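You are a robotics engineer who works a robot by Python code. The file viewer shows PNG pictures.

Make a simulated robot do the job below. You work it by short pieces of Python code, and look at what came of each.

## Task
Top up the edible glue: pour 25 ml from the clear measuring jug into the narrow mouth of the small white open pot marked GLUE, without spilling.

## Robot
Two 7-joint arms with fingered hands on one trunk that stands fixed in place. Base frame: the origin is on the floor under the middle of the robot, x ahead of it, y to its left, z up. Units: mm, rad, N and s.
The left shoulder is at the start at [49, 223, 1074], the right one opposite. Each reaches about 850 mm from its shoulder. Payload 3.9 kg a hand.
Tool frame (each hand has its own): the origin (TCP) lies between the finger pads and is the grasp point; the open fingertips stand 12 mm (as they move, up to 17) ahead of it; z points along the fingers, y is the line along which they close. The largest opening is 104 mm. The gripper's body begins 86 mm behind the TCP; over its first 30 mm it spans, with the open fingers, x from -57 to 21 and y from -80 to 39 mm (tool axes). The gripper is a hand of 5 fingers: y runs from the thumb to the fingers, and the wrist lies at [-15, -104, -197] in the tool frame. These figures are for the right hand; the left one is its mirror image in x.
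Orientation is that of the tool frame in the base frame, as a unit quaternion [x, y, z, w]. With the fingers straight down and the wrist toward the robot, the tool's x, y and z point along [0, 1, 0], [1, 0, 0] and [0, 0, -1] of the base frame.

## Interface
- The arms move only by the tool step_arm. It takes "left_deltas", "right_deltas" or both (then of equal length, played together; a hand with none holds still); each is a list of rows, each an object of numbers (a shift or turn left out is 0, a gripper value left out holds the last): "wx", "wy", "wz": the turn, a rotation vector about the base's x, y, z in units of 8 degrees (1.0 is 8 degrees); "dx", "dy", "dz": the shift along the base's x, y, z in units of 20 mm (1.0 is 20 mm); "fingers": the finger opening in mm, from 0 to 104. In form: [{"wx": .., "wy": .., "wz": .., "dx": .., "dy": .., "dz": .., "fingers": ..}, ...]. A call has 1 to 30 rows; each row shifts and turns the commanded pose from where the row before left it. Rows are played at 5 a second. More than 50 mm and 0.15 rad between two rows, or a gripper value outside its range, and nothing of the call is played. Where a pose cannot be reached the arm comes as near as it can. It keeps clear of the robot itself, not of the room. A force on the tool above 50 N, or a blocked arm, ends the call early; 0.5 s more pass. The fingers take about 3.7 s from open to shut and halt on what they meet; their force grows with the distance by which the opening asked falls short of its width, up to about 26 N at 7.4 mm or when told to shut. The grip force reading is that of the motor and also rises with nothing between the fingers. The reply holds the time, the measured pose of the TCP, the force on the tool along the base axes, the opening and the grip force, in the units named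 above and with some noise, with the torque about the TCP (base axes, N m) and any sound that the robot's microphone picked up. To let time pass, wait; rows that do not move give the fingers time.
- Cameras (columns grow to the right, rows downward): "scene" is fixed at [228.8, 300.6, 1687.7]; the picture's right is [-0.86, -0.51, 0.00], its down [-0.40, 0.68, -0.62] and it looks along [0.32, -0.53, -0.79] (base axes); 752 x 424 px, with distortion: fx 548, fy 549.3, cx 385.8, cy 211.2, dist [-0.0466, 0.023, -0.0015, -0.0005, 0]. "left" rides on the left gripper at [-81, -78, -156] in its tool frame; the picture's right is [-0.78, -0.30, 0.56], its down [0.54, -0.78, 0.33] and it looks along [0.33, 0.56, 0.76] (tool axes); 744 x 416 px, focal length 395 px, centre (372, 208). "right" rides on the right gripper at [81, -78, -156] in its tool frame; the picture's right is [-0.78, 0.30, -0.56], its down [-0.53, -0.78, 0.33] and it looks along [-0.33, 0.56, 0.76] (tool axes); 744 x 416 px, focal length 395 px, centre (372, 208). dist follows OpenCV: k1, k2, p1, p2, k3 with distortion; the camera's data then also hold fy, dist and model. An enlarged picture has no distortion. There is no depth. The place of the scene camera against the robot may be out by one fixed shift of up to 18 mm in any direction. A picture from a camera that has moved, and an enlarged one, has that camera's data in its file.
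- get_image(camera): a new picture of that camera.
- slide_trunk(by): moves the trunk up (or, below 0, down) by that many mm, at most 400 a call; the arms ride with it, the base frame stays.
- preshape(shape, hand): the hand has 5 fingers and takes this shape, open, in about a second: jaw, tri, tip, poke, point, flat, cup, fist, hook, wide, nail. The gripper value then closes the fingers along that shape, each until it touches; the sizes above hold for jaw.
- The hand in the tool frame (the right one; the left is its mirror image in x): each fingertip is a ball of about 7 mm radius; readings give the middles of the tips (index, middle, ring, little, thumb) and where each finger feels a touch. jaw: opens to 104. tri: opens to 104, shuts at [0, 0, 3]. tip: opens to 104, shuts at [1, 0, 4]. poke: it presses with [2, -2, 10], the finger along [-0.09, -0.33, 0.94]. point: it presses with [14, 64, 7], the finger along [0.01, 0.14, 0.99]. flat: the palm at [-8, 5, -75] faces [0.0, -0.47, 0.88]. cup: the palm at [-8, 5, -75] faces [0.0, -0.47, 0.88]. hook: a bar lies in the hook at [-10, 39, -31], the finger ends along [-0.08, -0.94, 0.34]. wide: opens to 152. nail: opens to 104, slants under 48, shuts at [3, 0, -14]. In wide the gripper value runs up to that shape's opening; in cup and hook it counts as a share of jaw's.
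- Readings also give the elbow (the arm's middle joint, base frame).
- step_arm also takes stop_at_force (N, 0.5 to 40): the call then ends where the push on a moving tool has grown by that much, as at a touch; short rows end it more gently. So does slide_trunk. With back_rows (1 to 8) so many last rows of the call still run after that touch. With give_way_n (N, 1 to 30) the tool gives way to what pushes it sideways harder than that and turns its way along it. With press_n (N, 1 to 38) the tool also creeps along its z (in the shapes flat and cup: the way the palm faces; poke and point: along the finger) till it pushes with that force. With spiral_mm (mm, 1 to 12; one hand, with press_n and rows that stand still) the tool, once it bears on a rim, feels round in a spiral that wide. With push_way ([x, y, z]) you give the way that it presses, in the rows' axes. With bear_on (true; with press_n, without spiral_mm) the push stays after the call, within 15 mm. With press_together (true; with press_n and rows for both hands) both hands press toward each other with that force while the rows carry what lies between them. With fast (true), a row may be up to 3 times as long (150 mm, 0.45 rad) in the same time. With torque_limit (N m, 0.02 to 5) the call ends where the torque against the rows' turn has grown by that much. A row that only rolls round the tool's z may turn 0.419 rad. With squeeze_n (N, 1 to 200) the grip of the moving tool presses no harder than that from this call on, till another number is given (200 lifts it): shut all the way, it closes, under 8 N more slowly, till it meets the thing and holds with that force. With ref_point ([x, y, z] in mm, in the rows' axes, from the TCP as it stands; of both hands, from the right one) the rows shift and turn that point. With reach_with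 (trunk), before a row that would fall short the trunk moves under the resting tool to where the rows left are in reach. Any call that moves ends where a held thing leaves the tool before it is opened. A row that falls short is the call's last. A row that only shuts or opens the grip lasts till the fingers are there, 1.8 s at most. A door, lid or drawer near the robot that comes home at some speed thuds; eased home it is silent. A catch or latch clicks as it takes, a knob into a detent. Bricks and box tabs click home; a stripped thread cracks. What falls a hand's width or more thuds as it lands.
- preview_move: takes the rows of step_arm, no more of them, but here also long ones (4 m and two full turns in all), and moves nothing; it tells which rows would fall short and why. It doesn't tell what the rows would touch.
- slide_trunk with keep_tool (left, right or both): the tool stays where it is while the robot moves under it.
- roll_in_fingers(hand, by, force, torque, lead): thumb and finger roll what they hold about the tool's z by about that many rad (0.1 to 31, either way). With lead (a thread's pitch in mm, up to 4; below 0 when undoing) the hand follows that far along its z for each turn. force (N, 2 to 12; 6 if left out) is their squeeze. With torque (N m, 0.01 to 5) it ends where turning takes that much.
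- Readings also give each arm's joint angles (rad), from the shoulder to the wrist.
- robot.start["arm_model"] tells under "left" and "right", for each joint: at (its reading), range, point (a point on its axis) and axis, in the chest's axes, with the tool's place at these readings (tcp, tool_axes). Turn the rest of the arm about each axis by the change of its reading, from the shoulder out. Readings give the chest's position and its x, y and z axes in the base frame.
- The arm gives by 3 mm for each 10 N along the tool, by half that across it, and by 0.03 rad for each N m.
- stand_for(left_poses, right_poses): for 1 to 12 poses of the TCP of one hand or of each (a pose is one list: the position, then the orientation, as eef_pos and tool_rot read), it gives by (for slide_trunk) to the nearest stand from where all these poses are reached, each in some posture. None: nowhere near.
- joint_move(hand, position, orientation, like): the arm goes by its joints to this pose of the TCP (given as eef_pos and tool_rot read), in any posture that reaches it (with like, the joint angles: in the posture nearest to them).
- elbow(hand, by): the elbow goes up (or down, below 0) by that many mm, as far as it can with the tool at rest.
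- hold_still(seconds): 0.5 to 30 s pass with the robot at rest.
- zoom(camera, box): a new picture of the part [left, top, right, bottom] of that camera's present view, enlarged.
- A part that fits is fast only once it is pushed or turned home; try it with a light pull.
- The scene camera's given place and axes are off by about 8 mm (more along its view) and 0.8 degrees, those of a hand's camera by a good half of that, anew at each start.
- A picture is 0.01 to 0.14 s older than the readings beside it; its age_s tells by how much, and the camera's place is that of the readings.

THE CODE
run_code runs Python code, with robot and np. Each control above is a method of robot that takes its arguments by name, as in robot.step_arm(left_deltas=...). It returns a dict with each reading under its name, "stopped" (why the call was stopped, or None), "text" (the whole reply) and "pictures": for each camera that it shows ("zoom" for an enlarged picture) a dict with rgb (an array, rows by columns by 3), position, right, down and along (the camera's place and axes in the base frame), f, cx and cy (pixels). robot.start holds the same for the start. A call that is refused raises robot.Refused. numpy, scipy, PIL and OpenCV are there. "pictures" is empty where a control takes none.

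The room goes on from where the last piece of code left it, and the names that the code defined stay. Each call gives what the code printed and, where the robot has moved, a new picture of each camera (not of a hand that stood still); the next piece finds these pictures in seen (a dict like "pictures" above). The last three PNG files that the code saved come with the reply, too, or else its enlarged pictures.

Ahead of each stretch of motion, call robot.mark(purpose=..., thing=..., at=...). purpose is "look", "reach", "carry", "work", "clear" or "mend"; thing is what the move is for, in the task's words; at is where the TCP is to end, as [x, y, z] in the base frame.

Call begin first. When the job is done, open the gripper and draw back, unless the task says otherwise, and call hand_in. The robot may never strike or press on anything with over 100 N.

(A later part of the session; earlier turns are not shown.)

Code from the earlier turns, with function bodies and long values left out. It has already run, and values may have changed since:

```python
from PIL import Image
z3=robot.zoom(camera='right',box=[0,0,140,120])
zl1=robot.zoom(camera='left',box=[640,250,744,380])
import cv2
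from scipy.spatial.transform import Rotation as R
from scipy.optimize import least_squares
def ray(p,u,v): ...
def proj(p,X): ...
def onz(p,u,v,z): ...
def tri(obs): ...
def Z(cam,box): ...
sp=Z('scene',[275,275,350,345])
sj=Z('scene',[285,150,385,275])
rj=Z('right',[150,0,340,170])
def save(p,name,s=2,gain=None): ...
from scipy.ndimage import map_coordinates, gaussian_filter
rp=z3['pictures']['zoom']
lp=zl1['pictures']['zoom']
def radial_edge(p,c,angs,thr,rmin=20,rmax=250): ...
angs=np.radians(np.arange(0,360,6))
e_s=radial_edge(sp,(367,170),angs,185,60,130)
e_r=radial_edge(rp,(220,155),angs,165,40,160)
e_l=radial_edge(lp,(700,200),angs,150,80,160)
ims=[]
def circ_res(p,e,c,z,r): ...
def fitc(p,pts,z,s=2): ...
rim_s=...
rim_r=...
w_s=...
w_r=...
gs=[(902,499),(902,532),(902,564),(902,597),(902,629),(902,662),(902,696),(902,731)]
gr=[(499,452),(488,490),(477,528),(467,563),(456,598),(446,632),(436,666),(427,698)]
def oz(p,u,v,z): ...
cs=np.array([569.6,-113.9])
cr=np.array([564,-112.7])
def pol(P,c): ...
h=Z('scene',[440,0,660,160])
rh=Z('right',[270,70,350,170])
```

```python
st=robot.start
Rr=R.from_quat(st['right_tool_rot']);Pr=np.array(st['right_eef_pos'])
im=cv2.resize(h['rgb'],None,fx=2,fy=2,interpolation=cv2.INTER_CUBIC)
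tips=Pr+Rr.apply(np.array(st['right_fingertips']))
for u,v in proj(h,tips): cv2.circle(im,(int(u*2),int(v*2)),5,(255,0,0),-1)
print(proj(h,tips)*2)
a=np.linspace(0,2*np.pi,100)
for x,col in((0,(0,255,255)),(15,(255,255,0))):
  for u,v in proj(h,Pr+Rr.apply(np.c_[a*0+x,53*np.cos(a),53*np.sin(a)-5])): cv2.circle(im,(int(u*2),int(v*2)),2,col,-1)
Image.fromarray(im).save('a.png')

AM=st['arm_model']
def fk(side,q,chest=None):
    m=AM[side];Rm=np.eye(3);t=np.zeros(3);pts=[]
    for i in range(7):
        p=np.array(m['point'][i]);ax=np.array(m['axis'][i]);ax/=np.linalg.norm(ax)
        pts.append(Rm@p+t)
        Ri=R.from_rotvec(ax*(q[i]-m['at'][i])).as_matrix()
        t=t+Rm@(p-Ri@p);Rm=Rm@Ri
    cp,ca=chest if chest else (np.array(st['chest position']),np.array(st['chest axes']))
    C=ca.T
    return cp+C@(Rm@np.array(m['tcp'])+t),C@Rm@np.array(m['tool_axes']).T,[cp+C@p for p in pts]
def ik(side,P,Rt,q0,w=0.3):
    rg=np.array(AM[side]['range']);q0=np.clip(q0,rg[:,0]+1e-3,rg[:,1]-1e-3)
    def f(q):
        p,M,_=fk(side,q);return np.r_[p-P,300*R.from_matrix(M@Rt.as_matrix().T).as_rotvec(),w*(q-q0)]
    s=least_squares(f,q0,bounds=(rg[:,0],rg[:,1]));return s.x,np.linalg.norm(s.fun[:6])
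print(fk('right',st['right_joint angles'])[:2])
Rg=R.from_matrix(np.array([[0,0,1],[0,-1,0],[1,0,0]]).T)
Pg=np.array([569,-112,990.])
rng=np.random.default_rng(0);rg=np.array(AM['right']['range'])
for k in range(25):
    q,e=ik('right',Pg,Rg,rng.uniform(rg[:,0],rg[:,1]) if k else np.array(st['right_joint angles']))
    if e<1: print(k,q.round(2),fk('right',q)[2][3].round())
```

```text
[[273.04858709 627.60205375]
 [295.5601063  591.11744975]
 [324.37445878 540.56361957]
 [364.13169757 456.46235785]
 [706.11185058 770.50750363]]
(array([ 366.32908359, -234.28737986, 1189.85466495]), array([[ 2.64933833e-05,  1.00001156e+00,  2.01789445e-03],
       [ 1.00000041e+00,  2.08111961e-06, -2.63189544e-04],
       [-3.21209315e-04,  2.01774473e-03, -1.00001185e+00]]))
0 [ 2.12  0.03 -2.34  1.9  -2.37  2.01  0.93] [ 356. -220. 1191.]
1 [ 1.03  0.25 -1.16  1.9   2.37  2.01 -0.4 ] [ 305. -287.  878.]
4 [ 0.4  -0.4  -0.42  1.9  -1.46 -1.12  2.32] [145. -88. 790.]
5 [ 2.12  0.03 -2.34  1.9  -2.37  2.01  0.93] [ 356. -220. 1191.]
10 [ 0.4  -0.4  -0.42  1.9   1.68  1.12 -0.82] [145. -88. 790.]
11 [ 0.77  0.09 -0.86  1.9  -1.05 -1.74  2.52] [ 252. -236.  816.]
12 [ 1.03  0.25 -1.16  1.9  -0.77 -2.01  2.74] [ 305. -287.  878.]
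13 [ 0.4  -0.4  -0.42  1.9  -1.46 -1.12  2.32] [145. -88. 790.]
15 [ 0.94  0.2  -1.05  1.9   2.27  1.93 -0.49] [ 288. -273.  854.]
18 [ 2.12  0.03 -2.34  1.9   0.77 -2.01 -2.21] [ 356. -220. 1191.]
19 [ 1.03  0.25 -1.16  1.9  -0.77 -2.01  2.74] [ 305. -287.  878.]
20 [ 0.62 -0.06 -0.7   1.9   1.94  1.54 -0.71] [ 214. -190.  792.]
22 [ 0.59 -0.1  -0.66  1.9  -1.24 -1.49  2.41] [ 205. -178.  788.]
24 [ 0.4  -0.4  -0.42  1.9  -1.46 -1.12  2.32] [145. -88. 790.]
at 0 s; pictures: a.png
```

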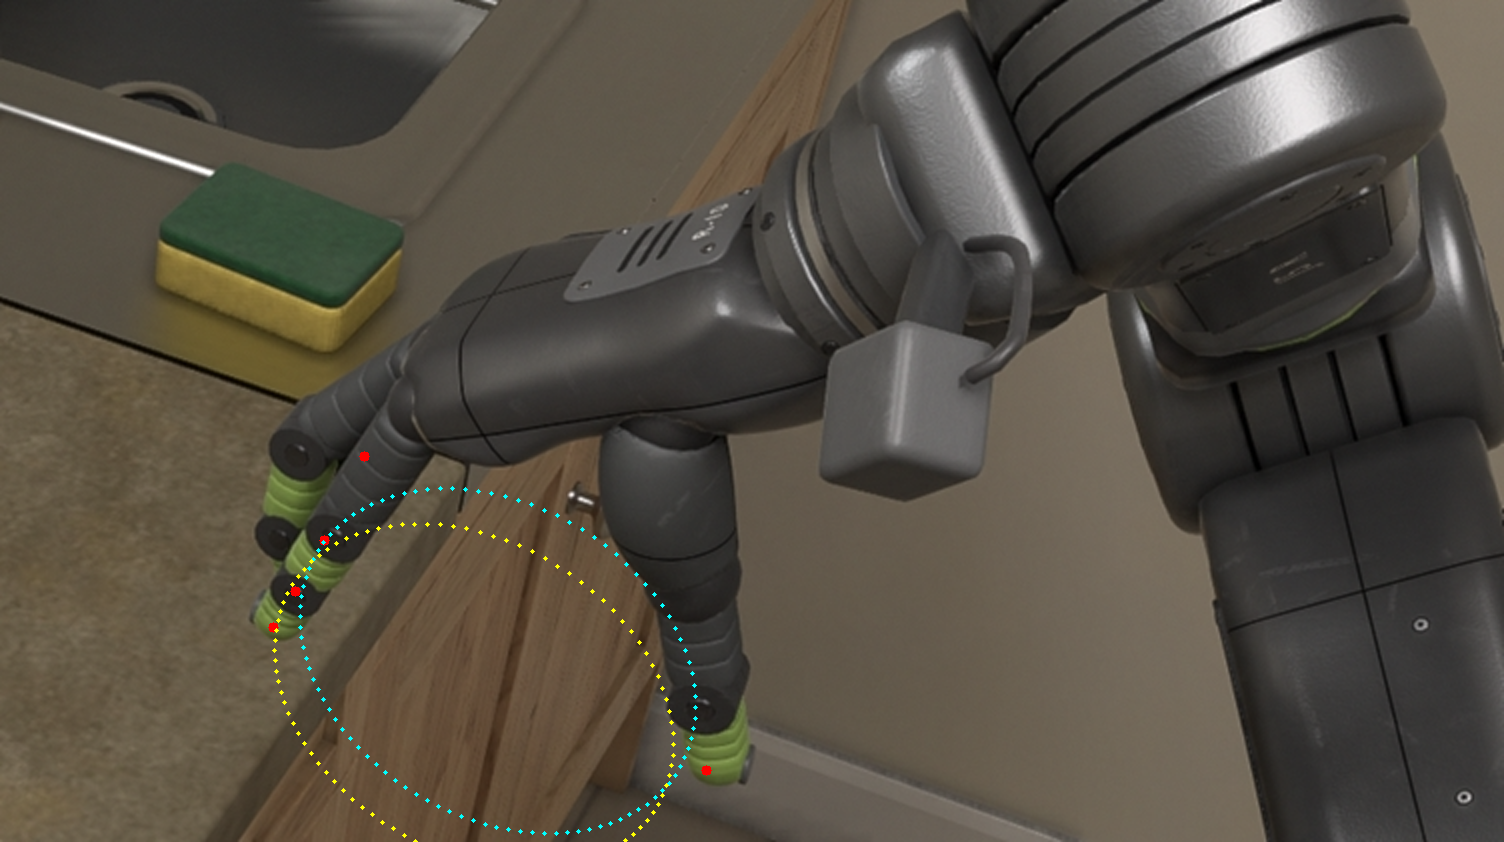

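```python
def ontool(p,u,v,x,P=Pr,Rt=Rr):
    d=Rt.inv().apply(ray(p,u/2,v/2));o=Rt.inv().apply(p['position']-P);return (o+d*(x-o[0])/d[0]).round(1)
for n,uv,x in [('thumb tip',(715,762),0),('thumb IP',(700,708),9),('th inner1',(682,735),0),('th inner2',(662,660),0),('th inner3',(650,600),0),('th inner4',(612,540),0),('th inner5',(600,470),0),('th outer',(748,665),0),
 ('idx tip',(280,620),6),('DIP',(295,592),13),('PIP',(335,537),14),('MCP',(420,400),8),('idx inner',(350,570),6),('idx inner',(428,460),6),('palm',(520,462),10),('palm',(590,430),10),('midDIP',(275,537),-4),('midPIP',(297,452),-3)]:
    print(n,ontool(h,*uv,x))
def rows_to(P0,R0,P1,R1,n,fing=None):
    rv=(R1*R0.inv()).as_rotvec()/np.radians(8)/n;d=(np.array(P1)-P0)/20/n
    r=dict(zip(['wx','wy','wz','dx','dy','dz'],map(float,np.r_[rv,d])))
    if fing is not None:r['fingers']=fing
    return [dict(r) for _ in range(n)]
def tilt(th,yaw=94.5):
    a=np.radians(yaw);return R.from_rotvec(np.radians(th)*np.array([-np.sin(a),np.cos(a),0]))
# body grip, right hand
rows=rows_to(Pr,Rr,Pg+[-110,0,20],Rg,15)+rows_to(Pg+[-110,0,20],Rg,Pg,Rg,3)+rows_to(Pg,Rg,[535,-90,1020],tilt(72)*Rg,10)
print(robot.preview_move(right_deltas=rows)['text'])
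Ph=np.array([572,-207,1015.])
rows=rows_to(Pr,Rr,Ph+[-110,0,20],Rg,15)+rows_to(Ph+[-110,0,20],Rg,Ph,Rg,3)+rows_to(Ph,Rg,[535,-85,1120],tilt(72)*Rg,10)
print(robot.preview_move(right_deltas=rows)['text'])
```

```text
thumb tip [  0.  -60.1  -2.2]
thumb IP [  9.  -54.2 -25.1]
th inner1 [  0.  -50.5  -6.7]
th inner2 [  0.  -40.7 -27. ]
th inner3 [  0.  -34.  -43.1]
th inner4 [  0.  -21.6 -56.2]
th inner5 [  0.  -14.8 -74.2]
th outer [  0.  -60.6 -34.8]
idx tip [ 6.  55.7 -0.4]
DIP [ 13.   50.2 -17.7]
PIP [ 14.   41.6 -40. ]
MCP [  8.   28.4 -82.5]
idx inner [  6.   39.2 -24.6]
idx inner [  6.   24.4 -65.2]
palm [ 10.    1.4 -76.8]
palm [ 10.  -12.8 -91.7]
midDIP [ -4.   64.  -17.2]
midPIP [ -3.   60.9 -46.5]
right hand would fall short: row 6, 7, 8, 9, 10, 11, 12, 13, 14, 15 (row 6: joint 4 at its end (1 is at the shoulder); short by 5.0 mm and 0.052 rad; another posture of the arm reaches the last pose; with reach_with the robot looks for a place from which the rows are in reach)
right fingertips at the last pose, as now bent (base frame): [[533.0, -103.0, 1079.0], [535.0, -119.0, 1075.0], [532.0, -135.0, 1070.0], [515.0, -150.0, 1062.0], [539.0, -72.0, 967.0]]
right hand would fall short: row 7, 8, 9, 10, 11, 12, 13, 14, 15 (row 7: joint 4 at its end (1 is at the shoulder); short by 12.0 mm and 0.14 rad; another posture of the arm reaches the last pose; with reach_with the robot looks for a place from which the rows are in reach)
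right fingertips at the last pose, as now bent (base frame): [[533.0, -97.0, 1180.0], [535.0, -114.0, 1176.0], [532.0, -130.0, 1170.0], [515.0, -145.0, 1162.0], [539.0, -66.0, 1067.0]]
at 0 s; pictures: scene
```

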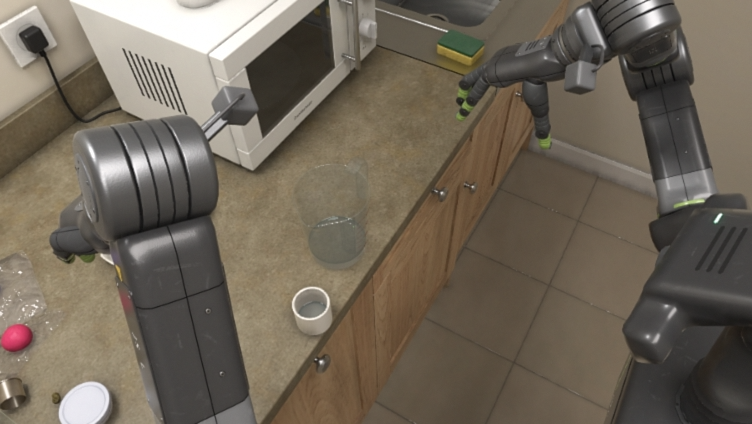

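```python
yawJ=94.5
Rg2=R.from_euler('z',yawJ-90,degrees=True)*Rg
sdir=np.array([np.cos(np.radians(yawJ)),np.sin(np.radians(yawJ)),0])
Jc=np.array([566,-112,0.]);Ph=Jc-95*sdir+[0,0,992]
Ppre=Ph-60*Rg2.apply([0,0,1]);print(Ph,Ppre)
for name,P,Rt in(('pre',Ppre,Rg2),('grasp',Ph,Rg2),('pour',np.array([535,-112,1111.]),tilt(72)*Rg2)):
    sols=[]
    for k in range(60):
        q,e=ik('right',P,Rt,rng.uniform(rg[:,0],rg[:,1]))
        if e<1 and q[5]>0 and all(np.abs(q-s).max()>0.2 for s in sols): sols.append(q)
    print(name)
    for q in sorted(sols,key=lambda q:q[2]): print('  ',q.round(2),fk('right',q)[2][3].round())
Wt=np.array([-15,-104,-197.])
def ease(n,a=0.25):
    t=(np.arange(n)+.5)/n;v=np.minimum(1,np.minimum(t,1-t)/a);return np.cumsum(v)/v.sum()
def path_rows(P0,R0,poses,fing=None):
    rows=[]
    for i,(P,Rt) in enumerate(poses):
        rows+=rows_to(P0,R0,P,Rt,1,fing[i] if isinstance(fing,(list,np.ndarray)) else fing);P0,R0=np.array(P),Rt
    return rows
W0=Pr+Rr.apply(Wt);W1=Ppre+Rg2.apply(Wt);rv=(Rg2*Rr.inv()).as_rotvec()
poses=[];q=np.array(st['right_joint angles'])
for s in ease(22):
    Rt=R.from_rotvec(rv*s)*Rr;W=W0+(W1-W0)*s+np.array([45,0,0])*np.sin(np.pi*s)
    P=W-Rt.apply(Wt);poses.append((P,Rt));q,e=ik('right',P,Rt,q);print(P.round(),q.round(2),round(e,1),fk('right',q)[2][3].round())
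print(robot.preview_move(right_deltas=path_rows(Pr,Rr,poses+[(Ph,Rg2),(Ph+[0,0,40],Rg2),(np.array([535,-112,1111.]),tilt(72)*Rg2),(np.array([535,-70,1135.]),tilt(90)*Rg2)]))['text'])
```

```text
[ 573.45361409 -206.7071467   992.        ] [ 513.63857407 -211.41469245  992.        ]
pre
   [ 2.25  0.26 -2.56  2.3  -2.54  2.01  1.11] [ 331. -297. 1224.]
   [ 1.    0.67 -1.19  2.3   2.54  2.01 -0.3 ] [ 258. -413.  905.]
   [ 0.7   0.52 -0.86  2.3   2.34  1.8  -0.55] [ 216. -373.  833.]
   [ 0.34  0.04 -0.43  2.3   2.11  1.3  -0.93] [ 131. -230.  756.]
   [ 0.26 -0.16 -0.31  2.3   2.08  1.09 -1.06] [ 106. -165.  755.]
   [ 0.19 -0.4  -0.19  2.3   2.07  0.86 -1.21] [ 85. -92. 775.]
grasp
   [ 2.22  0.29 -2.53  2.1  -2.61  1.87  0.97] [ 335. -305. 1213.]
   [ 2.01  0.49 -2.27  2.1  -2.86  1.99  0.67] [ 335. -365. 1149.]
   [ 1.4   0.68 -1.56  2.1   2.86  1.99  0.04] [ 304. -414.  993.]
   [ 1.16  0.65 -1.28  2.1   2.68  1.91 -0.17] [ 285. -406.  936.]
   [ 0.62  0.3  -0.62  2.1   2.28  1.51 -0.67] [ 212. -309.  801.]
   [ 0.49  0.06 -0.41  2.1   2.16  1.28 -0.86] [ 178. -234.  772.]
   [ 0.36 -0.4  -0.11  2.1   2.06  0.84 -1.15] [136. -93. 785.]
pour
   [ 2.02  0.53 -2.16  2.22  2.62  2.   -0.85] [ 329. -375. 1153.]
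   [ 1.44  0.67 -1.52  2.22  2.29  1.65 -1.28] [ 309. -411. 1003.]
   [ 0.98  0.55 -1.02  2.22  2.13  1.31 -1.53] [ 270. -381.  889.]
   [ 0.67  0.3  -0.66  2.22  2.06  0.95 -1.76] [ 223. -307.  808.]
[ 371. -233. 1186.] [ 2.25  0.94 -1.04  1.99 -1.45  1.99 -2.07] 0.0 [ 222. -478. 1189.]
[ 378. -228. 1181.] [ 2.23  0.94 -1.05  2.   -1.47  1.97 -2.05] 0.0 [ 223. -478. 1186.]
[ 390. -222. 1174.] [ 2.21  0.95 -1.06  2.03 -1.52  1.92 -2.  ] 0.0 [ 225. -479. 1181.]
[ 406. -214. 1165.] [ 2.17  0.95 -1.07  2.06 -1.58  1.86 -1.93] 0.0 [ 228. -480. 1174.]
[ 427. -204. 1154.] [ 2.13  0.95 -1.09  2.09 -1.67  1.8  -1.83] 0.0 [ 232. -480. 1165.]
[ 450. -194. 1142.] [ 2.07  0.95 -1.11  2.13 -1.79  1.72 -1.71] 0.0 [ 237. -480. 1154.]
[ 472. -185. 1130.] [ 2.02  0.95 -1.14  2.17 -1.92  1.67 -1.59] 0.0 [ 242. -479. 1144.]
[ 492. -179. 1120.] [ 1.96  0.94 -1.17  2.2  -2.06  1.62 -1.45] 0.0 [ 248. -478. 1133.]
[ 510. -174. 1110.] [ 1.9   0.93 -1.19  2.22 -2.2   1.6  -1.32] 0.0 [ 254. -476. 1121.]
[ 524. -171. 1101.] [ 1.85  0.92 -1.22  2.25 -2.35  1.59 -1.18] 0.0 [ 259. -473. 1109.]
[ 536. -171. 1091.] [ 1.79  0.91 -1.25  2.27 -2.49  1.6  -1.04] 0.0 [ 265. -470. 1097.]
[ 544. -171. 1082.] [ 1.73  0.89 -1.27  2.28 -2.64  1.63 -0.91] 0.0 [ 270. -466. 1084.]
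[ 549. -173. 1072.] [ 1.67  0.87 -1.3   2.3  -2.78  1.67 -0.78] 0.0 [ 275. -462. 1070.]
[ 551. -177. 1062.] [ 1.76  0.87 -1.5   2.31 -2.86  1.7  -0.55] 0.0 [ 276. -460. 1086.]
[ 550. -182. 1051.] [ 2.02  0.81 -1.89  2.32 -2.86  1.72 -0.18] 0.0 [ 278. -448. 1142.]
[ 546. -188. 1040.] [ 2.14  0.72 -2.11  2.33 -2.86  1.8   0.11] 0.0 [ 288. -426. 1171.]
[ 538. -194. 1027.] [ 2.15  0.64 -2.21  2.33 -2.86  1.9   0.33] 0.0 [ 301. -405. 1178.]
[ 531. -200. 1015.] [ 2.11  0.59 -2.25  2.32 -2.86  2.    0.49] 0.0 [ 313. -392. 1172.]
[ 524. -205. 1005.] [ 2.21  0.43 -2.43  2.31 -2.71  2.01  0.79] 0.0 [ 322. -349. 1206.]
[ 518. -209.  998.] [ 2.24  0.33 -2.51  2.31 -2.61  2.01  0.98] 0.0 [ 328. -319. 1219.]
[ 515. -211.  994.] [ 2.25  0.28 -2.55  2.3  -2.55  2.01  1.08] 0.0 [ 330. -303. 1223.]
[ 514. -211.  992.] [ 2.25  0.26 -2.56  2.3  -2.54  2.01  1.11] 0.0 [ 331. -297. 1224.]
right hand would fall short: row 25, 26 (row 25: joint 3, 6 at its end (1 is at the shoulder); short by 84.0 mm and 0.82 rad; another posture of the arm reaches the last pose; with reach_with the robot looks for a place from which the rows are in reach)
right fingertips at the last pose, as now bent (base frame): [[536.0, -64.0, 1195.0], [539.0, -81.0, 1196.0], [536.0, -98.0, 1196.0], [518.0, -114.0, 1194.0], [536.0, -70.0, 1078.0]]
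at 0 s; pictures: scene
```

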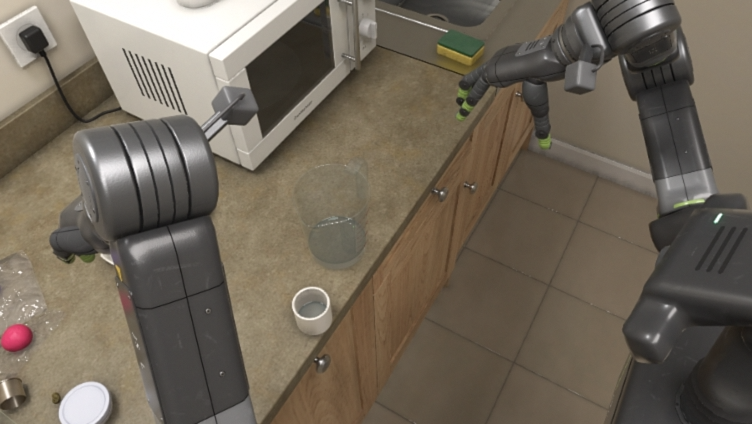

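```python
q0=np.array(st['right_joint angles'])
handpts=np.array([[6,59,10],[-43,57,-19],[0,-60,10],[-58,30,-60],[24,30,-60],[81,-78,-156],[0,0,10]])
def jugdist(X):
    r=np.hypot(X[:,0]-566,X[:,1]+112)-58;dz=X[:,2]-1062
    d1=np.hypot(np.maximum(r,0),np.maximum(dz,0))
    d2=np.linalg.norm(np.maximum(np.abs(X-[572,-190,985])-[12,22,72],0),axis=1)
    return min(d1.min(),d2.min())
def simj(q0,q1,show=False):
    Ps=[];dm=1e9;Ms=[]
    for s in np.linspace(0,1,21):
        p,M,pts=fk('right',q0+(q1-q0)*s);Ps.append(p);Ms.append(M);dm=min(dm,jugdist(p+handpts@M.T))
        if show and round(s*20)%2==0: print('   ',round(s,2),p.round(),'wrist',pts[5].round(),'elbow',pts[3].round(),'z',M[:,2].round(2))
    Ps=np.array(Ps);d=Ps[-1]-Ps[0];t=np.clip((Ps-Ps[0])@d/(d@d),0,1);dev=np.linalg.norm(Ps-Ps[0]-t[:,None]*d,axis=1).max()
    rot=sum(R.from_matrix(b@a.T).magnitude() for a,b in zip(Ms,Ms[1:]))
    return dict(len=round(np.linalg.norm(np.diff(Ps,axis=0),axis=1).sum()),dev=round(dev),minz=round(Ps[:,2].min()),jug=round(dm),rot=round(np.degrees(rot)))
for P in (Ppre,Ppre+[-30,0,0],Ppre+[-20,-40,60],Ppre+[-20,-80,120]):
  for qs in([0.26,-.16,-.31,2.3,2.08,1.09,-1.06],[0.5,.3,-.6,2.3,2.2,1.55,-.75],[0.26,-.16,-.31,2.3,-1.06,-1.09,2.08],[0.5,.3,-.6,2.3,-.94,-1.55,2.39],[1.4,.68,-1.56,2.1,-.28,-1.99,-3.0],[2.1,.4,-2.4,2.3,.5,-1.99,-2.2]):
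    q,e=ik('right',P,Rg2,np.array(qs));print(P.round(),q.round(2),round(e,1),simj(q0,q))
q,e=ik('right',Ppre,Rg2,np.array([0.5,.3,-.6,2.3,2.2,1.55,-.75]));simj(q0,q,True)
q,e=ik('right',Ppre,Rg2,np.array([0.5,.3,-.6,2.3,-.94,-1.55,2.39]));simj(q0,q,True)
```

```text
[ 514. -211.  992.] [ 0.26 -0.16 -0.31  2.3   2.08  1.09 -1.06] 0.0 {'len': 980, 'dev': 255, 'minz': 992, 'jug': 3, 'rot': 295}
[ 514. -211.  992.] [ 0.48  0.3  -0.61  2.3   2.2   1.56 -0.76] 0.0 {'len': 921, 'dev': 234, 'minz': 992, 'jug': 3, 'rot': 286}
[ 514. -211.  992.] [ 0.26 -0.16 -0.31  2.3  -1.07 -1.09  2.08] 0.0 {'len': 897, 'dev': 322, 'minz': 992, 'jug': 0, 'rot': 387}
[ 514. -211.  992.] [ 0.48  0.3  -0.61  2.3  -0.94 -1.56  2.38] 0.0 {'len': 789, 'dev': 290, 'minz': 992, 'jug': 0, 'rot': 397}
[ 514. -211.  992.] [ 1.47  0.82 -1.7   2.3  -0.27 -2.01 -3.  ] 28.9 {'len': 761, 'dev': 272, 'minz': 989, 'jug': 0, 'rot': 218}
[ 514. -211.  992.] [ 2.25  0.26 -2.56  2.3   0.61 -2.01 -2.03] 0.0 {'len': 928, 'dev': 362, 'minz': 981, 'jug': 0, 'rot': 239}
[ 484. -211.  992.] [ 0.18 -0.15 -0.35  2.39  2.05  1.11 -1.07] 0.0 {'len': 953, 'dev': 259, 'minz': 992, 'jug': 28, 'rot': 294}
[ 484. -211.  992.] [ 0.43  0.31 -0.64  2.39  2.15  1.6  -0.78] 0.0 {'len': 895, 'dev': 239, 'minz': 992, 'jug': 28, 'rot': 284}
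[ 484. -211.  992.] [ 0.18 -0.16 -0.35  2.39 -1.1  -1.11  2.07] 0.0 {'len': 885, 'dev': 325, 'minz': 992, 'jug': 11, 'rot': 386}
[ 484. -211.  992.] [ 0.43  0.31 -0.64  2.39 -0.99 -1.6   2.36] 0.0 {'len': 777, 'dev': 291, 'minz': 992, 'jug': 2, 'rot': 396}
[ 484. -211.  992.] [ 1.44  0.88 -1.71  2.4  -0.33 -2.01 -3.  ] 42.5 {'len': 739, 'dev': 266, 'minz': 987, 'jug': 2, 'rot': 216}
[ 484. -211.  992.] [ 2.31  0.19 -2.57  2.39  0.74 -2.01 -1.92] 11.2 {'len': 954, 'dev': 375, 'minz': 976, 'jug': 0, 'rot': 246}
[ 494. -251. 1052.] [ 0.41 -0.12 -0.22  2.46  2.28  1.27 -1.31] 0.0 {'len': 963, 'dev': 265, 'minz': 1052, 'jug': 46, 'rot': 285}
[ 494. -251. 1052.] [ 0.58  0.36 -0.48  2.46  2.38  1.66 -0.94] 0.0 {'len': 922, 'dev': 251, 'minz': 1052, 'jug': 46, 'rot': 278}
[ 494. -251. 1052.] [ 0.41 -0.12 -0.22  2.46 -0.86 -1.27  1.83] 0.0 {'len': 966, 'dev': 325, 'minz': 1052, 'jug': 46, 'rot': 380}
[ 494. -251. 1052.] [ 0.58  0.35 -0.48  2.46 -0.76 -1.66  2.2 ] 0.0 {'len': 840, 'dev': 290, 'minz': 1052, 'jug': 37, 'rot': 392}
[ 494. -251. 1052.] [ 1.75  0.97 -1.77  2.46 -0.05 -2.01 -3.  ] 21.2 {'len': 765, 'dev': 263, 'minz': 1052, 'jug': 36, 'rot': 221}
[ 494. -251. 1052.] [ 2.4   0.55 -2.49  2.46  0.48 -2.01 -2.29] 0.0 {'len': 865, 'dev': 325, 'minz': 1052, 'jug': 0, 'rot': 229}
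[ 494. -291. 1112.] [ 0.66 -0.04 -0.08  2.49  2.49  1.47 -1.49] 0.0 {'len': 958, 'dev': 274, 'minz': 1112, 'jug': 84, 'rot': 276}
[ 494. -291. 1112.] [ 0.75  0.42 -0.31  2.49  2.62  1.75 -1.07] 0.0 {'len': 941, 'dev': 269, 'minz': 1112, 'jug': 84, 'rot': 273}
[ 494. -291. 1112.] [ 0.66 -0.04 -0.08  2.49 -0.66 -1.47  1.65] 0.0 {'len': 1035, 'dev': 335, 'minz': 1112, 'jug': 84, 'rot': 376}
[ 494. -291. 1112.] [ 0.75  0.42 -0.31  2.49 -0.52 -1.75  2.07] 0.0 {'len': 902, 'dev': 297, 'minz': 1112, 'jug': 84, 'rot': 388}
[ 494. -291. 1112.] [ 2.07  1.04 -1.86  2.49  0.19 -1.98 -3.  ] 0.0 {'len': 789, 'dev': 266, 'minz': 1112, 'jug': 84, 'rot': 224}
[ 494. -291. 1112.] [ 2.65  0.77 -2.53  2.49  0.45 -1.82 -2.53] 0.0 {'len': 823, 'dev': 295, 'minz': 1112, 'jug': 48, 'rot': 218}
    0.0 [ 366. -234. 1190.] wrist [ 261. -249. 1387.] elbow [ 221. -477. 1191.] z [ 0. -0. -1.]
    0.1 [ 308. -178. 1130.] wrist [ 299. -227. 1348.] elbow [ 253. -464. 1165.] z [-0.41  0.06 -0.91]
    0.2 [ 232. -150. 1111.] wrist [ 328. -206. 1305.] elbow [ 280. -449. 1131.] z [-0.78  0.02 -0.63]
    0.3 [ 168. -151. 1134.] wrist [ 349. -187. 1260.] elbow [ 300. -434. 1091.] z [-0.97 -0.12 -0.2 ]
    0.4 [ 140. -174. 1184.] wrist [ 362. -171. 1213.] elbow [ 312. -418. 1045.] z [-0.92 -0.29  0.26]
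    0.5 [ 161. -210. 1236.] wrist [ 367. -158. 1167.] elbow [ 314. -401.  995.] z [-0.63 -0.45  0.63]
    0.6 [ 227. -247. 1267.] wrist [ 366. -146. 1123.] elbow [ 305. -384.  945.] z [-0.18 -0.54  0.82]
    0.7 [ 320. -272. 1256.] wrist [ 358. -137. 1081.] elbow [ 286. -366.  896.] z [ 0.31 -0.53  0.79]
    0.8 [ 414. -276. 1199.] wrist [ 346. -130. 1043.] elbow [ 257. -347.  851.] z [ 0.71 -0.41  0.58]
    0.9 [ 484. -255. 1104.] wrist [ 329. -125. 1008.] elbow [ 218. -328.  812.] z [ 0.94 -0.19  0.28]
    1.0 [ 514. -211.  992.] wrist [ 309. -123.  977.] elbow [ 172. -309.  781.] z [1.   0.08 0.  ]
    0.0 [ 366. -234. 1190.] wrist [ 261. -249. 1387.] elbow [ 221. -477. 1191.] z [ 0. -0. -1.]
    0.1 [ 390. -122. 1173.] wrist [ 299. -226. 1348.] elbow [ 253. -464. 1165.] z [-0.07  0.49 -0.87]
    0.2 [ 387.  -29. 1182.] wrist [ 328. -206. 1305.] elbow [ 280. -449. 1131.] z [-0.21  0.86 -0.47]
    0.3 [ 378.   29. 1213.] wrist [ 349. -187. 1260.] elbow [ 300. -434. 1091.] z [-0.25  0.96  0.09]
    0.4 [ 383.   48. 1250.] wrist [ 362. -171. 1213.] elbow [ 312. -418. 1045.] z [-0.07  0.81  0.59]
    0.5 [ 407.   35. 1274.] wrist [ 367. -158. 1167.] elbow [ 314. -401.  995.] z [0.29 0.52 0.8 ]
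    0.6 [4.450e+02 1.000e+00 1.272e+03] wrist [ 366. -146. 1123.] elbow [ 305. -384.  945.] z [0.66 0.28 0.7 ]
    0.7 [ 486.  -44. 1240.] wrist [ 358. -137. 1082.] elbow [ 286. -366.  896.] z [0.89 0.19 0.42]
    0.8 [ 518.  -96. 1181.] wrist [ 346. -130. 1043.] elbow [ 257. -347.  851.] z [0.96 0.22 0.17]
    0.9 [ 532. -154. 1097.] wrist [ 329. -125. 1008.] elbow [ 218. -328.  812.] z [0.97 0.22 0.06]
    1.0 [ 514. -211.  992.] wrist [ 309. -123.  977.] elbow [ 172. -309.  781.] z [1.   0.08 0.  ]
at 0 s; pictures: none, as the robot has not moved
```

```python
import time
def fkb(Q,side='right'):
    m=AM[side];n=len(Q);Rm=np.tile(np.eye(3),(n,1,1));t=np.zeros((n,3));pts=[]
    for i in range(7):
        p=np.array(m['point'][i]);ax=np.array(m['axis'][i]);ax/=np.linalg.norm(ax)
        pts.append(Rm@p+t)
        Ri=R.from_rotvec(np.outer(Q[:,i]-m['at'][i],ax)).as_matrix()
        t=t+np.einsum('nij,nj->ni',Rm,p-Ri@p);Rm=Rm@Ri
    cp=np.array(st['chest position']);C=np.array(st['chest axes']).T
    return cp+(Rm@np.array(m['tcp'])+t)@C.T,C@Rm@np.array(m['tool_axes']).T,[cp+p@C.T for p in pts]
Ppre=Ph-75*Rg2.apply([0,0,1])+[0,0,10]
def optpath(q1,N=14,kq=60,kr=120):
    def f(x):
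        Q=np.vstack([q0,x.reshape(-1,7),q1]);P,M,pts=fkb(Q)
        dr=R.from_matrix(M[1:]@M[:-1].transpose(0,2,1)).as_rotvec()
        hp=np.array([[6,25,10],[-43,25,-19],[0,-25,10]])
        cl=[max(0,min(45+12*(N-i),90)-jugdist(p+hp@m.T)) for i,(p,m) in enumerate(zip(P,M))]
        return np.r_[np.diff(P,axis=0).ravel(),kr*dr.ravel(),kq*np.diff(Q,axis=0).ravel(),2*np.array(cl)]
    x0=np.linspace(q0,q1,N+1)[1:-1];lo=np.tile(rg[:,0]+.02,(N-1,1));hi=np.tile(rg[:,1]-.02,(N-1,1));lo[:,5]=0.3
    x0[:,5]-=np.sin(np.linspace(0,np.pi,N+1))[1:-1]
    s=least_squares(f,np.clip(x0,lo+.01,hi-.01).ravel(),bounds=(lo.ravel(),hi.ravel()),max_nfev=40)
    return np.vstack([q0,s.x.reshape(-1,7),q1])
q1,e=ik('right',Ppre,Rg2,np.array([0.5,.3,-.6,2.3,2.2,1.55,-.75]))
t=time.time();Q=optpath(q1);print(time.time()-t)
P,M,pts=fkb(Q)
for i in range(len(Q)): print(Q[i].round(2),P[i].round(),pts[5][i].round(),pts[3][i].round(),M[i][:,2].round(2))
print(np.linalg.norm(np.diff(P,axis=0),axis=1).sum(),np.degrees(R.from_matrix(M[1:]@M[:-1].transpose(0,2,1)).magnitude().sum()))
tail=[(Ph,Rg2),(Ph+[0,0,40],Rg2),(np.array([535,-112,1111.]),tilt(72)*Rg2),(np.array([535,-70,1135.]),tilt(90)*Rg2)]
print(robot.preview_move(right_deltas=path_rows(Pr,Rr,[(p,R.from_matrix(m)) for p,m in zip(P[1:],M[1:])]+tail))['text'])
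```

```text
1.8058788776397705
[ 2.26  0.94 -1.04  1.98 -1.43  2.01 -2.08] [ 366. -234. 1190.] [ 261. -249. 1387.] [ 221. -477. 1191.] [ 0. -0. -1.]
[ 2.15  0.94 -1.02  1.78 -1.19  1.99 -2.07] [ 365. -226. 1178.] [ 330. -292. 1389.] [ 232. -478. 1170.] [-0.32  0.22 -0.92]
[ 1.99  0.93 -1.    1.61 -0.95  1.99 -2.03] [ 363. -217. 1168.] [ 402. -329. 1358.] [ 247. -476. 1142.] [-0.62  0.38 -0.69]
[ 1.81  0.9  -0.98  1.49 -0.71  1.99 -1.98] [ 363. -210. 1158.] [ 467. -352. 1296.] [ 262. -471. 1107.] [-0.82  0.45 -0.35]
[ 1.61  0.86 -0.95  1.42 -0.46  1.99 -1.9 ] [ 364. -204. 1149.] [ 516. -355. 1212.] [ 275. -461. 1063.] [-0.91  0.41  0.05]
[ 1.4   0.79 -0.9   1.39 -0.22  1.99 -1.8 ] [ 367. -200. 1141.] [ 545. -334. 1120.] [ 284. -444. 1012.] [-0.86  0.25  0.43]
[ 1.2   0.68 -0.85  1.4   0.01  1.99 -1.66] [ 373. -199. 1133.] [ 551. -290. 1033.] [ 287. -418.  957.] [-0.69  0.02  0.72]
[ 1.04  0.55 -0.81  1.44  0.23  1.99 -1.5 ] [ 382. -200. 1122.] [ 538. -231.  965.] [ 282. -383.  906.] [-0.44 -0.24  0.87]
[ 0.92  0.43 -0.8   1.5   0.46  1.99 -1.34] [ 394. -204. 1109.] [ 511. -166.  922.] [ 273. -346.  866.] [-0.14 -0.47  0.87]
[ 0.83  0.33 -0.83  1.58  0.69  1.99 -1.2 ] [ 409. -209. 1092.] [ 474. -109.  903.] [ 261. -315.  840.] [ 0.16 -0.61  0.77]
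[ 0.75  0.26 -0.85  1.72  0.94  1.95 -1.08] [ 425. -213. 1075.] [428. -69. 904.] [ 244. -294.  819.] [ 0.45 -0.65  0.61]
[ 0.67  0.23 -0.85  1.89  1.19  1.88 -0.99] [ 441. -217. 1058.] [380. -52. 920.] [ 224. -284.  802.] [ 0.69 -0.58  0.43]
[ 0.59  0.23 -0.82  2.07  1.47  1.8  -0.92] [ 458. -220. 1039.] [336. -58. 943.] [ 203. -284.  790.] [ 0.88 -0.42  0.25]
[ 0.53  0.26 -0.75  2.25  1.8   1.7  -0.86] [ 477. -219. 1021.] [305. -86. 967.] [ 184. -293.  783.] [ 0.98 -0.18  0.1 ]
[ 0.48  0.3  -0.62  2.36  2.2   1.59 -0.8 ] [ 499. -213. 1002.] [ 294. -124.  987.] [ 171. -309.  781.] [1.   0.08 0.  ]
255.23961764560585 313.60737344796536
every row is in reach
right fingertips at the last pose, as now bent (base frame): [[536.0, -64.0, 1195.0], [538.0, -81.0, 1196.0], [536.0, -98.0, 1196.0], [518.0, -114.0, 1194.0], [536.0, -70.0, 1078.0]]
at 0 s; pictures: scene
```

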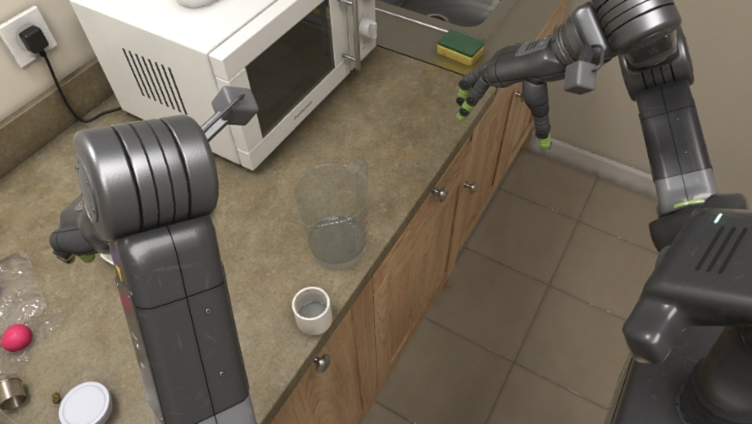

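```python
def optpath(q1,N=14,kq=40,kr=250,kw=1.0,q6min=0.3):
    def f(x):
        Q=np.vstack([q0,x.reshape(-1,7),q1]);P,M,pts=fkb(Q)
        dr=R.from_matrix(M[1:]@M[:-1].transpose(0,2,1)).as_rotvec()
        hp=np.array([[6,25,10],[-43,25,-19],[0,-25,10]])
        cl=[max(0,min(45+12*(N-i),90)-jugdist(p+hp@m.T)) for i,(p,m) in enumerate(zip(P,M))]
        return np.r_[np.diff(P,axis=0).ravel(),kw*np.diff(pts[5],axis=0).ravel(),kr*dr.ravel(),kq*np.diff(Q,axis=0).ravel(),2*np.array(cl)]
    x0=np.linspace(q0,q1,N+1)[1:-1];lo=np.tile(rg[:,0]+.02,(N-1,1));hi=np.tile(rg[:,1]-.02,(N-1,1));lo[:,5]=q6min
    x0[:,5]-=1.4*np.sin(np.linspace(0,np.pi,N+1))[1:-1]
    s=least_squares(f,np.clip(x0,lo+.01,hi-.01).ravel(),bounds=(lo.ravel(),hi.ravel()),max_nfev=60)
    return np.vstack([q0,s.x.reshape(-1,7),q1])
res={}
for nm,qs in(('A',[0.5,.3,-.6,2.3,2.2,1.55,-.75]),('B',[0.34,.04,-.43,2.3,2.1,1.3,-.93])):
  for kr in (250,500):
    q1,e=ik('right',Ppre,Rg2,np.array(qs))
    Q=optpath(q1,kr=kr);res[nm,kr]=Q
    P,M,pts=fkb(Q)
    for i in range(len(Q)): print(Q[i].round(2),P[i].round(),pts[5][i].round(),pts[3][i].round(),M[i][:,2].round(2))
    print(nm,kr,np.linalg.norm(np.diff(P,axis=0),axis=1).sum(),np.degrees(R.from_matrix(M[1:]@M[:-1].transpose(0,2,1)).magnitude().sum()))
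    print(robot.preview_move(right_deltas=path_rows(Pr,Rr,[(p,R.from_matrix(m)) for p,m in zip(P[1:],M[1:])]+tail))['text'][:150])
```

```text
] [ 317. -225. 1159.] [ 255. -234. 1374.] [ 208. -480. 1203.] [-0.17 -0.14 -0.97]
[ 2.4   0.94 -1.25  2.11 -0.96  1.99 -2.3 ] [ 268. -220. 1134.] [ 249. -214. 1357.] [ 206. -477. 1211.] [-0.31 -0.3  -0.9 ]
[ 2.4   0.9  -1.29  2.18 -0.76  1.99 -2.39] [ 219. -220. 1114.] [ 242. -191. 1335.] [ 213. -469. 1217.] [-0.4  -0.46 -0.79]
[ 2.35  0.84 -1.27  2.27 -0.57  1.99 -2.45] [ 173. -223. 1100.] [ 233. -165. 1308.] [ 232. -455. 1217.] [-0.43 -0.62 -0.65]
[ 2.21  0.73 -1.17  2.36 -0.38  1.99 -2.44] [ 132. -229. 1093.] [ 220. -138. 1277.] [ 271. -428. 1203.] [-0.41 -0.77 -0.5 ]
[ 1.92  0.51 -0.95  2.44 -0.19  1.99 -2.25] [ 100. -241. 1092.] [ 203. -113. 1244.] [ 334. -368. 1147.] [-0.32 -0.89 -0.33]
[ 1.23 -0.26 -0.48  2.49  0.24  1.99 -1.22] [ 114. -272. 1102.] [ 202.  -99. 1215.] [ 336. -129.  944.] [-0.12 -0.98 -0.15]
[ 0.97 -0.38 -0.52  2.49  0.49  1.99 -1.05] [ 165. -288. 1097.] [ 215.  -85. 1179.] [282. -92. 883.] [ 0.12 -0.99 -0.03]
[ 0.77 -0.37 -0.58  2.49  0.76  1.99 -0.96] [ 222. -292. 1087.] [ 226.  -76. 1142.] [241. -95. 840.] [ 0.37 -0.93  0.05]
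[ 0.64 -0.28 -0.62  2.48  1.04  1.98 -0.92] [ 282. -289. 1076.] [ 236.  -73. 1106.] [ 214. -123.  808.] [ 0.59 -0.8   0.11]
[ 0.55 -0.16 -0.63  2.47  1.33  1.93 -0.88] [ 341. -279. 1062.] [ 246.  -77. 1072.] [ 193. -159.  785.] [ 0.77 -0.62  0.13]
[ 0.49 -0.03 -0.63  2.45  1.62  1.85 -0.85] [ 397. -262. 1045.] [ 258.  -87. 1040.] [ 178. -203.  772.] [ 0.91 -0.4   0.12]
[ 0.47  0.13 -0.61  2.42  1.92  1.74 -0.82] [ 451. -239. 1025.] [ 273. -103. 1012.] [ 170. -254.  770.] [ 0.98 -0.16  0.08]
[ 0.48  0.3  -0.62  2.36  2.2   1.59 -0.8 ] [ 499. -213. 1002.] [ 294. -124.  987.] [ 171. -309.  781.] [1.   0.08 0.  ]
A 250 742.8281298164691 249.05819446029824
right hand would fall short: row 5, 6, 7, 8, 9, 10, 11, 12, 13, 14, 15, 16, 17, 18 (row 5: the arm would meet the robot's body; short by 14.0 mm and 0
[ 2.26  0.94 -1.04  1.98 -1.43  2.01 -2.08] [ 366. -234. 1190.] [ 261. -249. 1387.] [ 221. -477. 1191.] [ 0. -0. -1.]
[ 2.43  0.95 -1.29  2.03 -1.23  1.99 -2.22] [ 329. -236. 1158.] [ 263. -229. 1372.] [ 200. -480. 1213.] [-0.17 -0.19 -0.97]
[ 2.56  0.93 -1.49  2.09 -1.07  1.99 -2.37] [ 292. -243. 1132.] [ 263. -206. 1351.] [ 188. -475. 1233.] [-0.29 -0.39 -0.87]
[ 2.67  0.88 -1.67  2.17 -0.94  1.99 -2.52] [ 257. -252. 1112.] [ 260. -179. 1324.] [ 180. -463. 1255.] [-0.36 -0.59 -0.73]
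[ 2.74  0.8  -1.81  2.25 -0.84  1.99 -2.67] [ 227. -262. 1099.] [ 254. -153. 1292.] [ 177. -446. 1278.] [-0.37 -0.76 -0.54]
[ 2.77  0.7  -1.9   2.34 -0.75  1.99 -2.81] [ 201. -272. 1091.] [ 242. -127. 1256.] [ 182. -420. 1300.] [-0.31 -0.89 -0.33]
[ 2.76  0.58 -1.93  2.44 -0.69  1.99 -2.94] [ 182. -281. 1087.] [ 224. -103. 1216.] [ 196. -388. 1316.] [-0.2  -0.97 -0.12]
[ 1.06 -0.38 -0.41  2.49  0.75  1.99 -0.46] [ 188. -311. 1113.] [ 218. -106. 1197.] [300. -94. 906.] [-0.03 -1.    0.09]
[ 0.88 -0.32 -0.5   2.49  0.93  1.99 -0.49] [ 231. -311. 1108.] [ 232.  -93. 1158.] [ 270. -112.  858.] [ 0.18 -0.96  0.22]
[ 0.74 -0.23 -0.56  2.49  1.11  1.97 -0.52] [ 276. -307. 1101.] [ 242.  -87. 1120.] [ 242. -138.  822.] [ 0.4  -0.86  0.31]
[ 0.63 -0.13 -0.6   2.48  1.32  1.93 -0.54] [ 324. -297. 1090.] [ 250.  -86. 1085.] [ 215. -168.  796.] [ 0.61 -0.71  0.35]
[ 0.55 -0.03 -0.62  2.46  1.53  1.87 -0.58] [ 371. -281. 1075.] [ 258.  -90. 1054.] [ 194. -202.  780.] [ 0.78 -0.53  0.33]
[ 0.5   0.08 -0.62  2.44  1.74  1.79 -0.64] [ 417. -261. 1056.] [ 267.  -98. 1027.] [ 179. -238.  772.] [ 0.91 -0.33  0.27]
[ 0.47  0.19 -0.62  2.41  1.97  1.7  -0.71] [ 460. -238. 1031.] [ 278. -110. 1005.] [ 171. -274.  773.] [ 0.98 -0.12  0.15]
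[ 0.48  0.3  -0.62  2.36  2.2   1.59 -0.8 ] [ 499. -213. 1002.] [ 294. -124.  987.] [ 171. -309.  781.] [1.   0.08 0.  ]
A 500 615.9031145513663 243.0740457013795
right hand would fall short: row 7, 8, 9, 10, 11, 12, 13, 14, 15, 16, 17, 18 (row 7: joint 6, 7 at its end (1 is at the shoulder); short by 32.0 mm an
[ 2.26  0.94 -1.04  1.98 -1.43  2.01 -2.08] [ 366. -234. 1190.] [ 261. -249. 1387.] [ 221. -477. 1191.] [ 0. -0. -1.]
[ 2.36  0.95 -1.17  2.04 -1.18  1.99 -2.2 ] [ 317. -225. 1159.] [ 255. -234. 1374.] [ 208. -480. 1203.] [-0.17 -0.14 -0.98]
[ 2.4   0.94 -1.25  2.11 -0.96  1.99 -2.3 ] [ 268. -220. 1134.] [ 249. -215. 1357.] [ 206. -477. 1211.] [-0.31 -0.3  -0.9 ]
[ 2.4   0.9  -1.29  2.18 -0.76  1.99 -2.39] [ 219. -219. 1114.] [ 243. -192. 1335.] [ 213. -469. 1217.] [-0.4  -0.46 -0.79]
[ 2.35  0.84 -1.27  2.27 -0.57  1.99 -2.45] [ 173. -223. 1101.] [ 233. -166. 1308.] [ 233. -455. 1217.] [-0.43 -0.62 -0.65]
[ 2.2   0.73 -1.16  2.36 -0.38  1.99 -2.44] [ 132. -229. 1093.] [ 220. -139. 1278.] [ 271. -428. 1202.] [-0.41 -0.76 -0.5 ]
[ 1.92  0.51 -0.94  2.44 -0.19  1.99 -2.26] [ 100. -241. 1092.] [ 203. -113. 1244.] [ 335. -368. 1146.] [-0.32 -0.88 -0.34]
[ 1.23 -0.26 -0.48  2.49  0.24  1.99 -1.23] [ 114. -272. 1102.] [ 202. -100. 1215.] [ 336. -130.  945.] [-0.12 -0.98 -0.16]
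[ 0.97 -0.38 -0.52  2.49  0.49  1.99 -1.05] [ 165. -288. 1097.] [ 215.  -86. 1179.] [283. -92. 884.] [ 0.12 -0.99 -0.04]
[ 0.77 -0.37 -0.58  2.49  0.76  1.99 -0.97] [ 222. -292. 1087.] [ 226.  -76. 1143.] [242. -95. 841.] [ 0.37 -0.93  0.04]
[ 0.61 -0.32 -0.6   2.48  1.03  1.93 -0.9 ] [ 281. -290. 1075.] [ 236.  -73. 1107.] [ 204. -109.  808.] [ 0.59 -0.8   0.1 ]
[ 0.49 -0.25 -0.59  2.47  1.31  1.82 -0.86] [ 340. -279. 1062.] [ 246.  -77. 1073.] [ 173. -130.  784.] [ 0.77 -0.62  0.12]
[ 0.4  -0.17 -0.55  2.45  1.58  1.67 -0.86] [ 397. -262. 1045.] [ 258.  -87. 1041.] [ 149. -158.  768.] [ 0.91 -0.4   0.11]
[ 0.35 -0.07 -0.5   2.42  1.84  1.51 -0.9 ] [ 451. -240. 1025.] [ 273. -104. 1013.] [ 134. -192.  758.] [ 0.98 -0.16  0.07]
[ 0.33  0.04 -0.44  2.36  2.11  1.33 -0.98] [ 499. -213. 1002.] [ 294. -124.  987.] [ 129. -228.  755.] [1.   0.08 0.  ]
B 250 742.8580006390251 249.176640801107
right hand would fall short: row 5, 6, 7, 8, 9, 10, 11, 12, 13, 14, 15, 16, 17, 18 (row 5: the arm would meet the robot's body; short by 14.0 mm and 0
[ 2.26  0.94 -1.04  1.98 -1.43  2.01 -2.08] [ 366. -234. 1190.] [ 261. -249. 1387.] [ 221. -477. 1191.] [ 0. -0. -1.]
[ 2.43  0.95 -1.29  2.03 -1.24  1.99 -2.23] [ 330. -238. 1158.] [ 264. -229. 1371.] [ 200. -480. 1213.] [-0.16 -0.19 -0.97]
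[ 2.56  0.93 -1.51  2.09 -1.09  1.99 -2.38] [ 295. -245. 1132.] [ 265. -206. 1350.] [ 187. -475. 1233.] [-0.29 -0.4  -0.87]
[ 2.67  0.88 -1.69  2.16 -0.97  1.99 -2.54] [ 263. -255. 1112.] [ 264. -180. 1323.] [ 179. -463. 1256.] [-0.35 -0.6  -0.72]
[ 2.75  0.8  -1.84  2.25 -0.87  1.99 -2.7 ] [ 235. -266. 1098.] [ 258. -154. 1290.] [ 176. -445. 1279.] [-0.36 -0.77 -0.53]
[ 2.78  0.7  -1.93  2.34 -0.81  1.99 -2.84] [ 211. -277. 1090.] [ 247. -128. 1253.] [ 181. -420. 1301.] [-0.3  -0.9  -0.32]
[ 2.77  0.58 -1.97  2.43 -0.75  1.99 -2.97] [ 194. -286. 1086.] [ 231. -106. 1212.] [ 194. -388. 1318.] [-0.19 -0.98 -0.11]
[ 1.02 -0.38 -0.39  2.49  0.82  1.99 -0.39] [ 200. -316. 1110.] [ 224. -109. 1192.] [294. -94. 897.] [-0.01 -0.99  0.11]
[ 0.84 -0.34 -0.47  2.49  0.99  1.95 -0.41] [ 241. -315. 1105.] [ 237.  -97. 1153.] [ 260. -106.  851.] [ 0.2  -0.95  0.23]
[ 0.68 -0.28 -0.52  2.49  1.16  1.89 -0.44] [ 285. -310. 1098.] [ 246.  -90. 1116.] [ 226. -122.  816.] [ 0.41 -0.85  0.32]
[ 0.56 -0.22 -0.55  2.48  1.34  1.8  -0.48] [ 330. -299. 1088.] [ 253.  -89. 1082.] [ 194. -143.  790.] [ 0.61 -0.7   0.36]
[ 0.46 -0.15 -0.54  2.46  1.51  1.69 -0.56] [ 376. -283. 1074.] [ 260.  -93. 1052.] [ 167. -165.  773.] [ 0.78 -0.52  0.34]
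[ 0.39 -0.08 -0.52  2.44  1.7   1.57 -0.66] [ 420. -262. 1055.] [ 268. -100. 1026.] [ 147. -187.  762.] [ 0.91 -0.32  0.27]
[ 0.35 -0.02 -0.48  2.41  1.9   1.45 -0.8 ] [ 461. -238. 1031.] [ 279. -111. 1004.] [ 134. -209.  757.] [ 0.98 -0.11  0.15]
[ 0.33  0.04 -0.44  2.36  2.11  1.33 -0.98] [ 499. -213. 1002.] [ 294. -124.  987.] [ 129. -228.  755.] [1.   0.08 0.  ]
B 500 594.9008252522266 242.96066815225691
right hand would fall short: row 7, 8, 9, 10, 11, 12, 13, 14, 15, 16, 17, 18 (row 7: joint 6, 7 at its end (1 is at the shoulder); short by 33.0 mm an
at 0 s; pictures: scene
```

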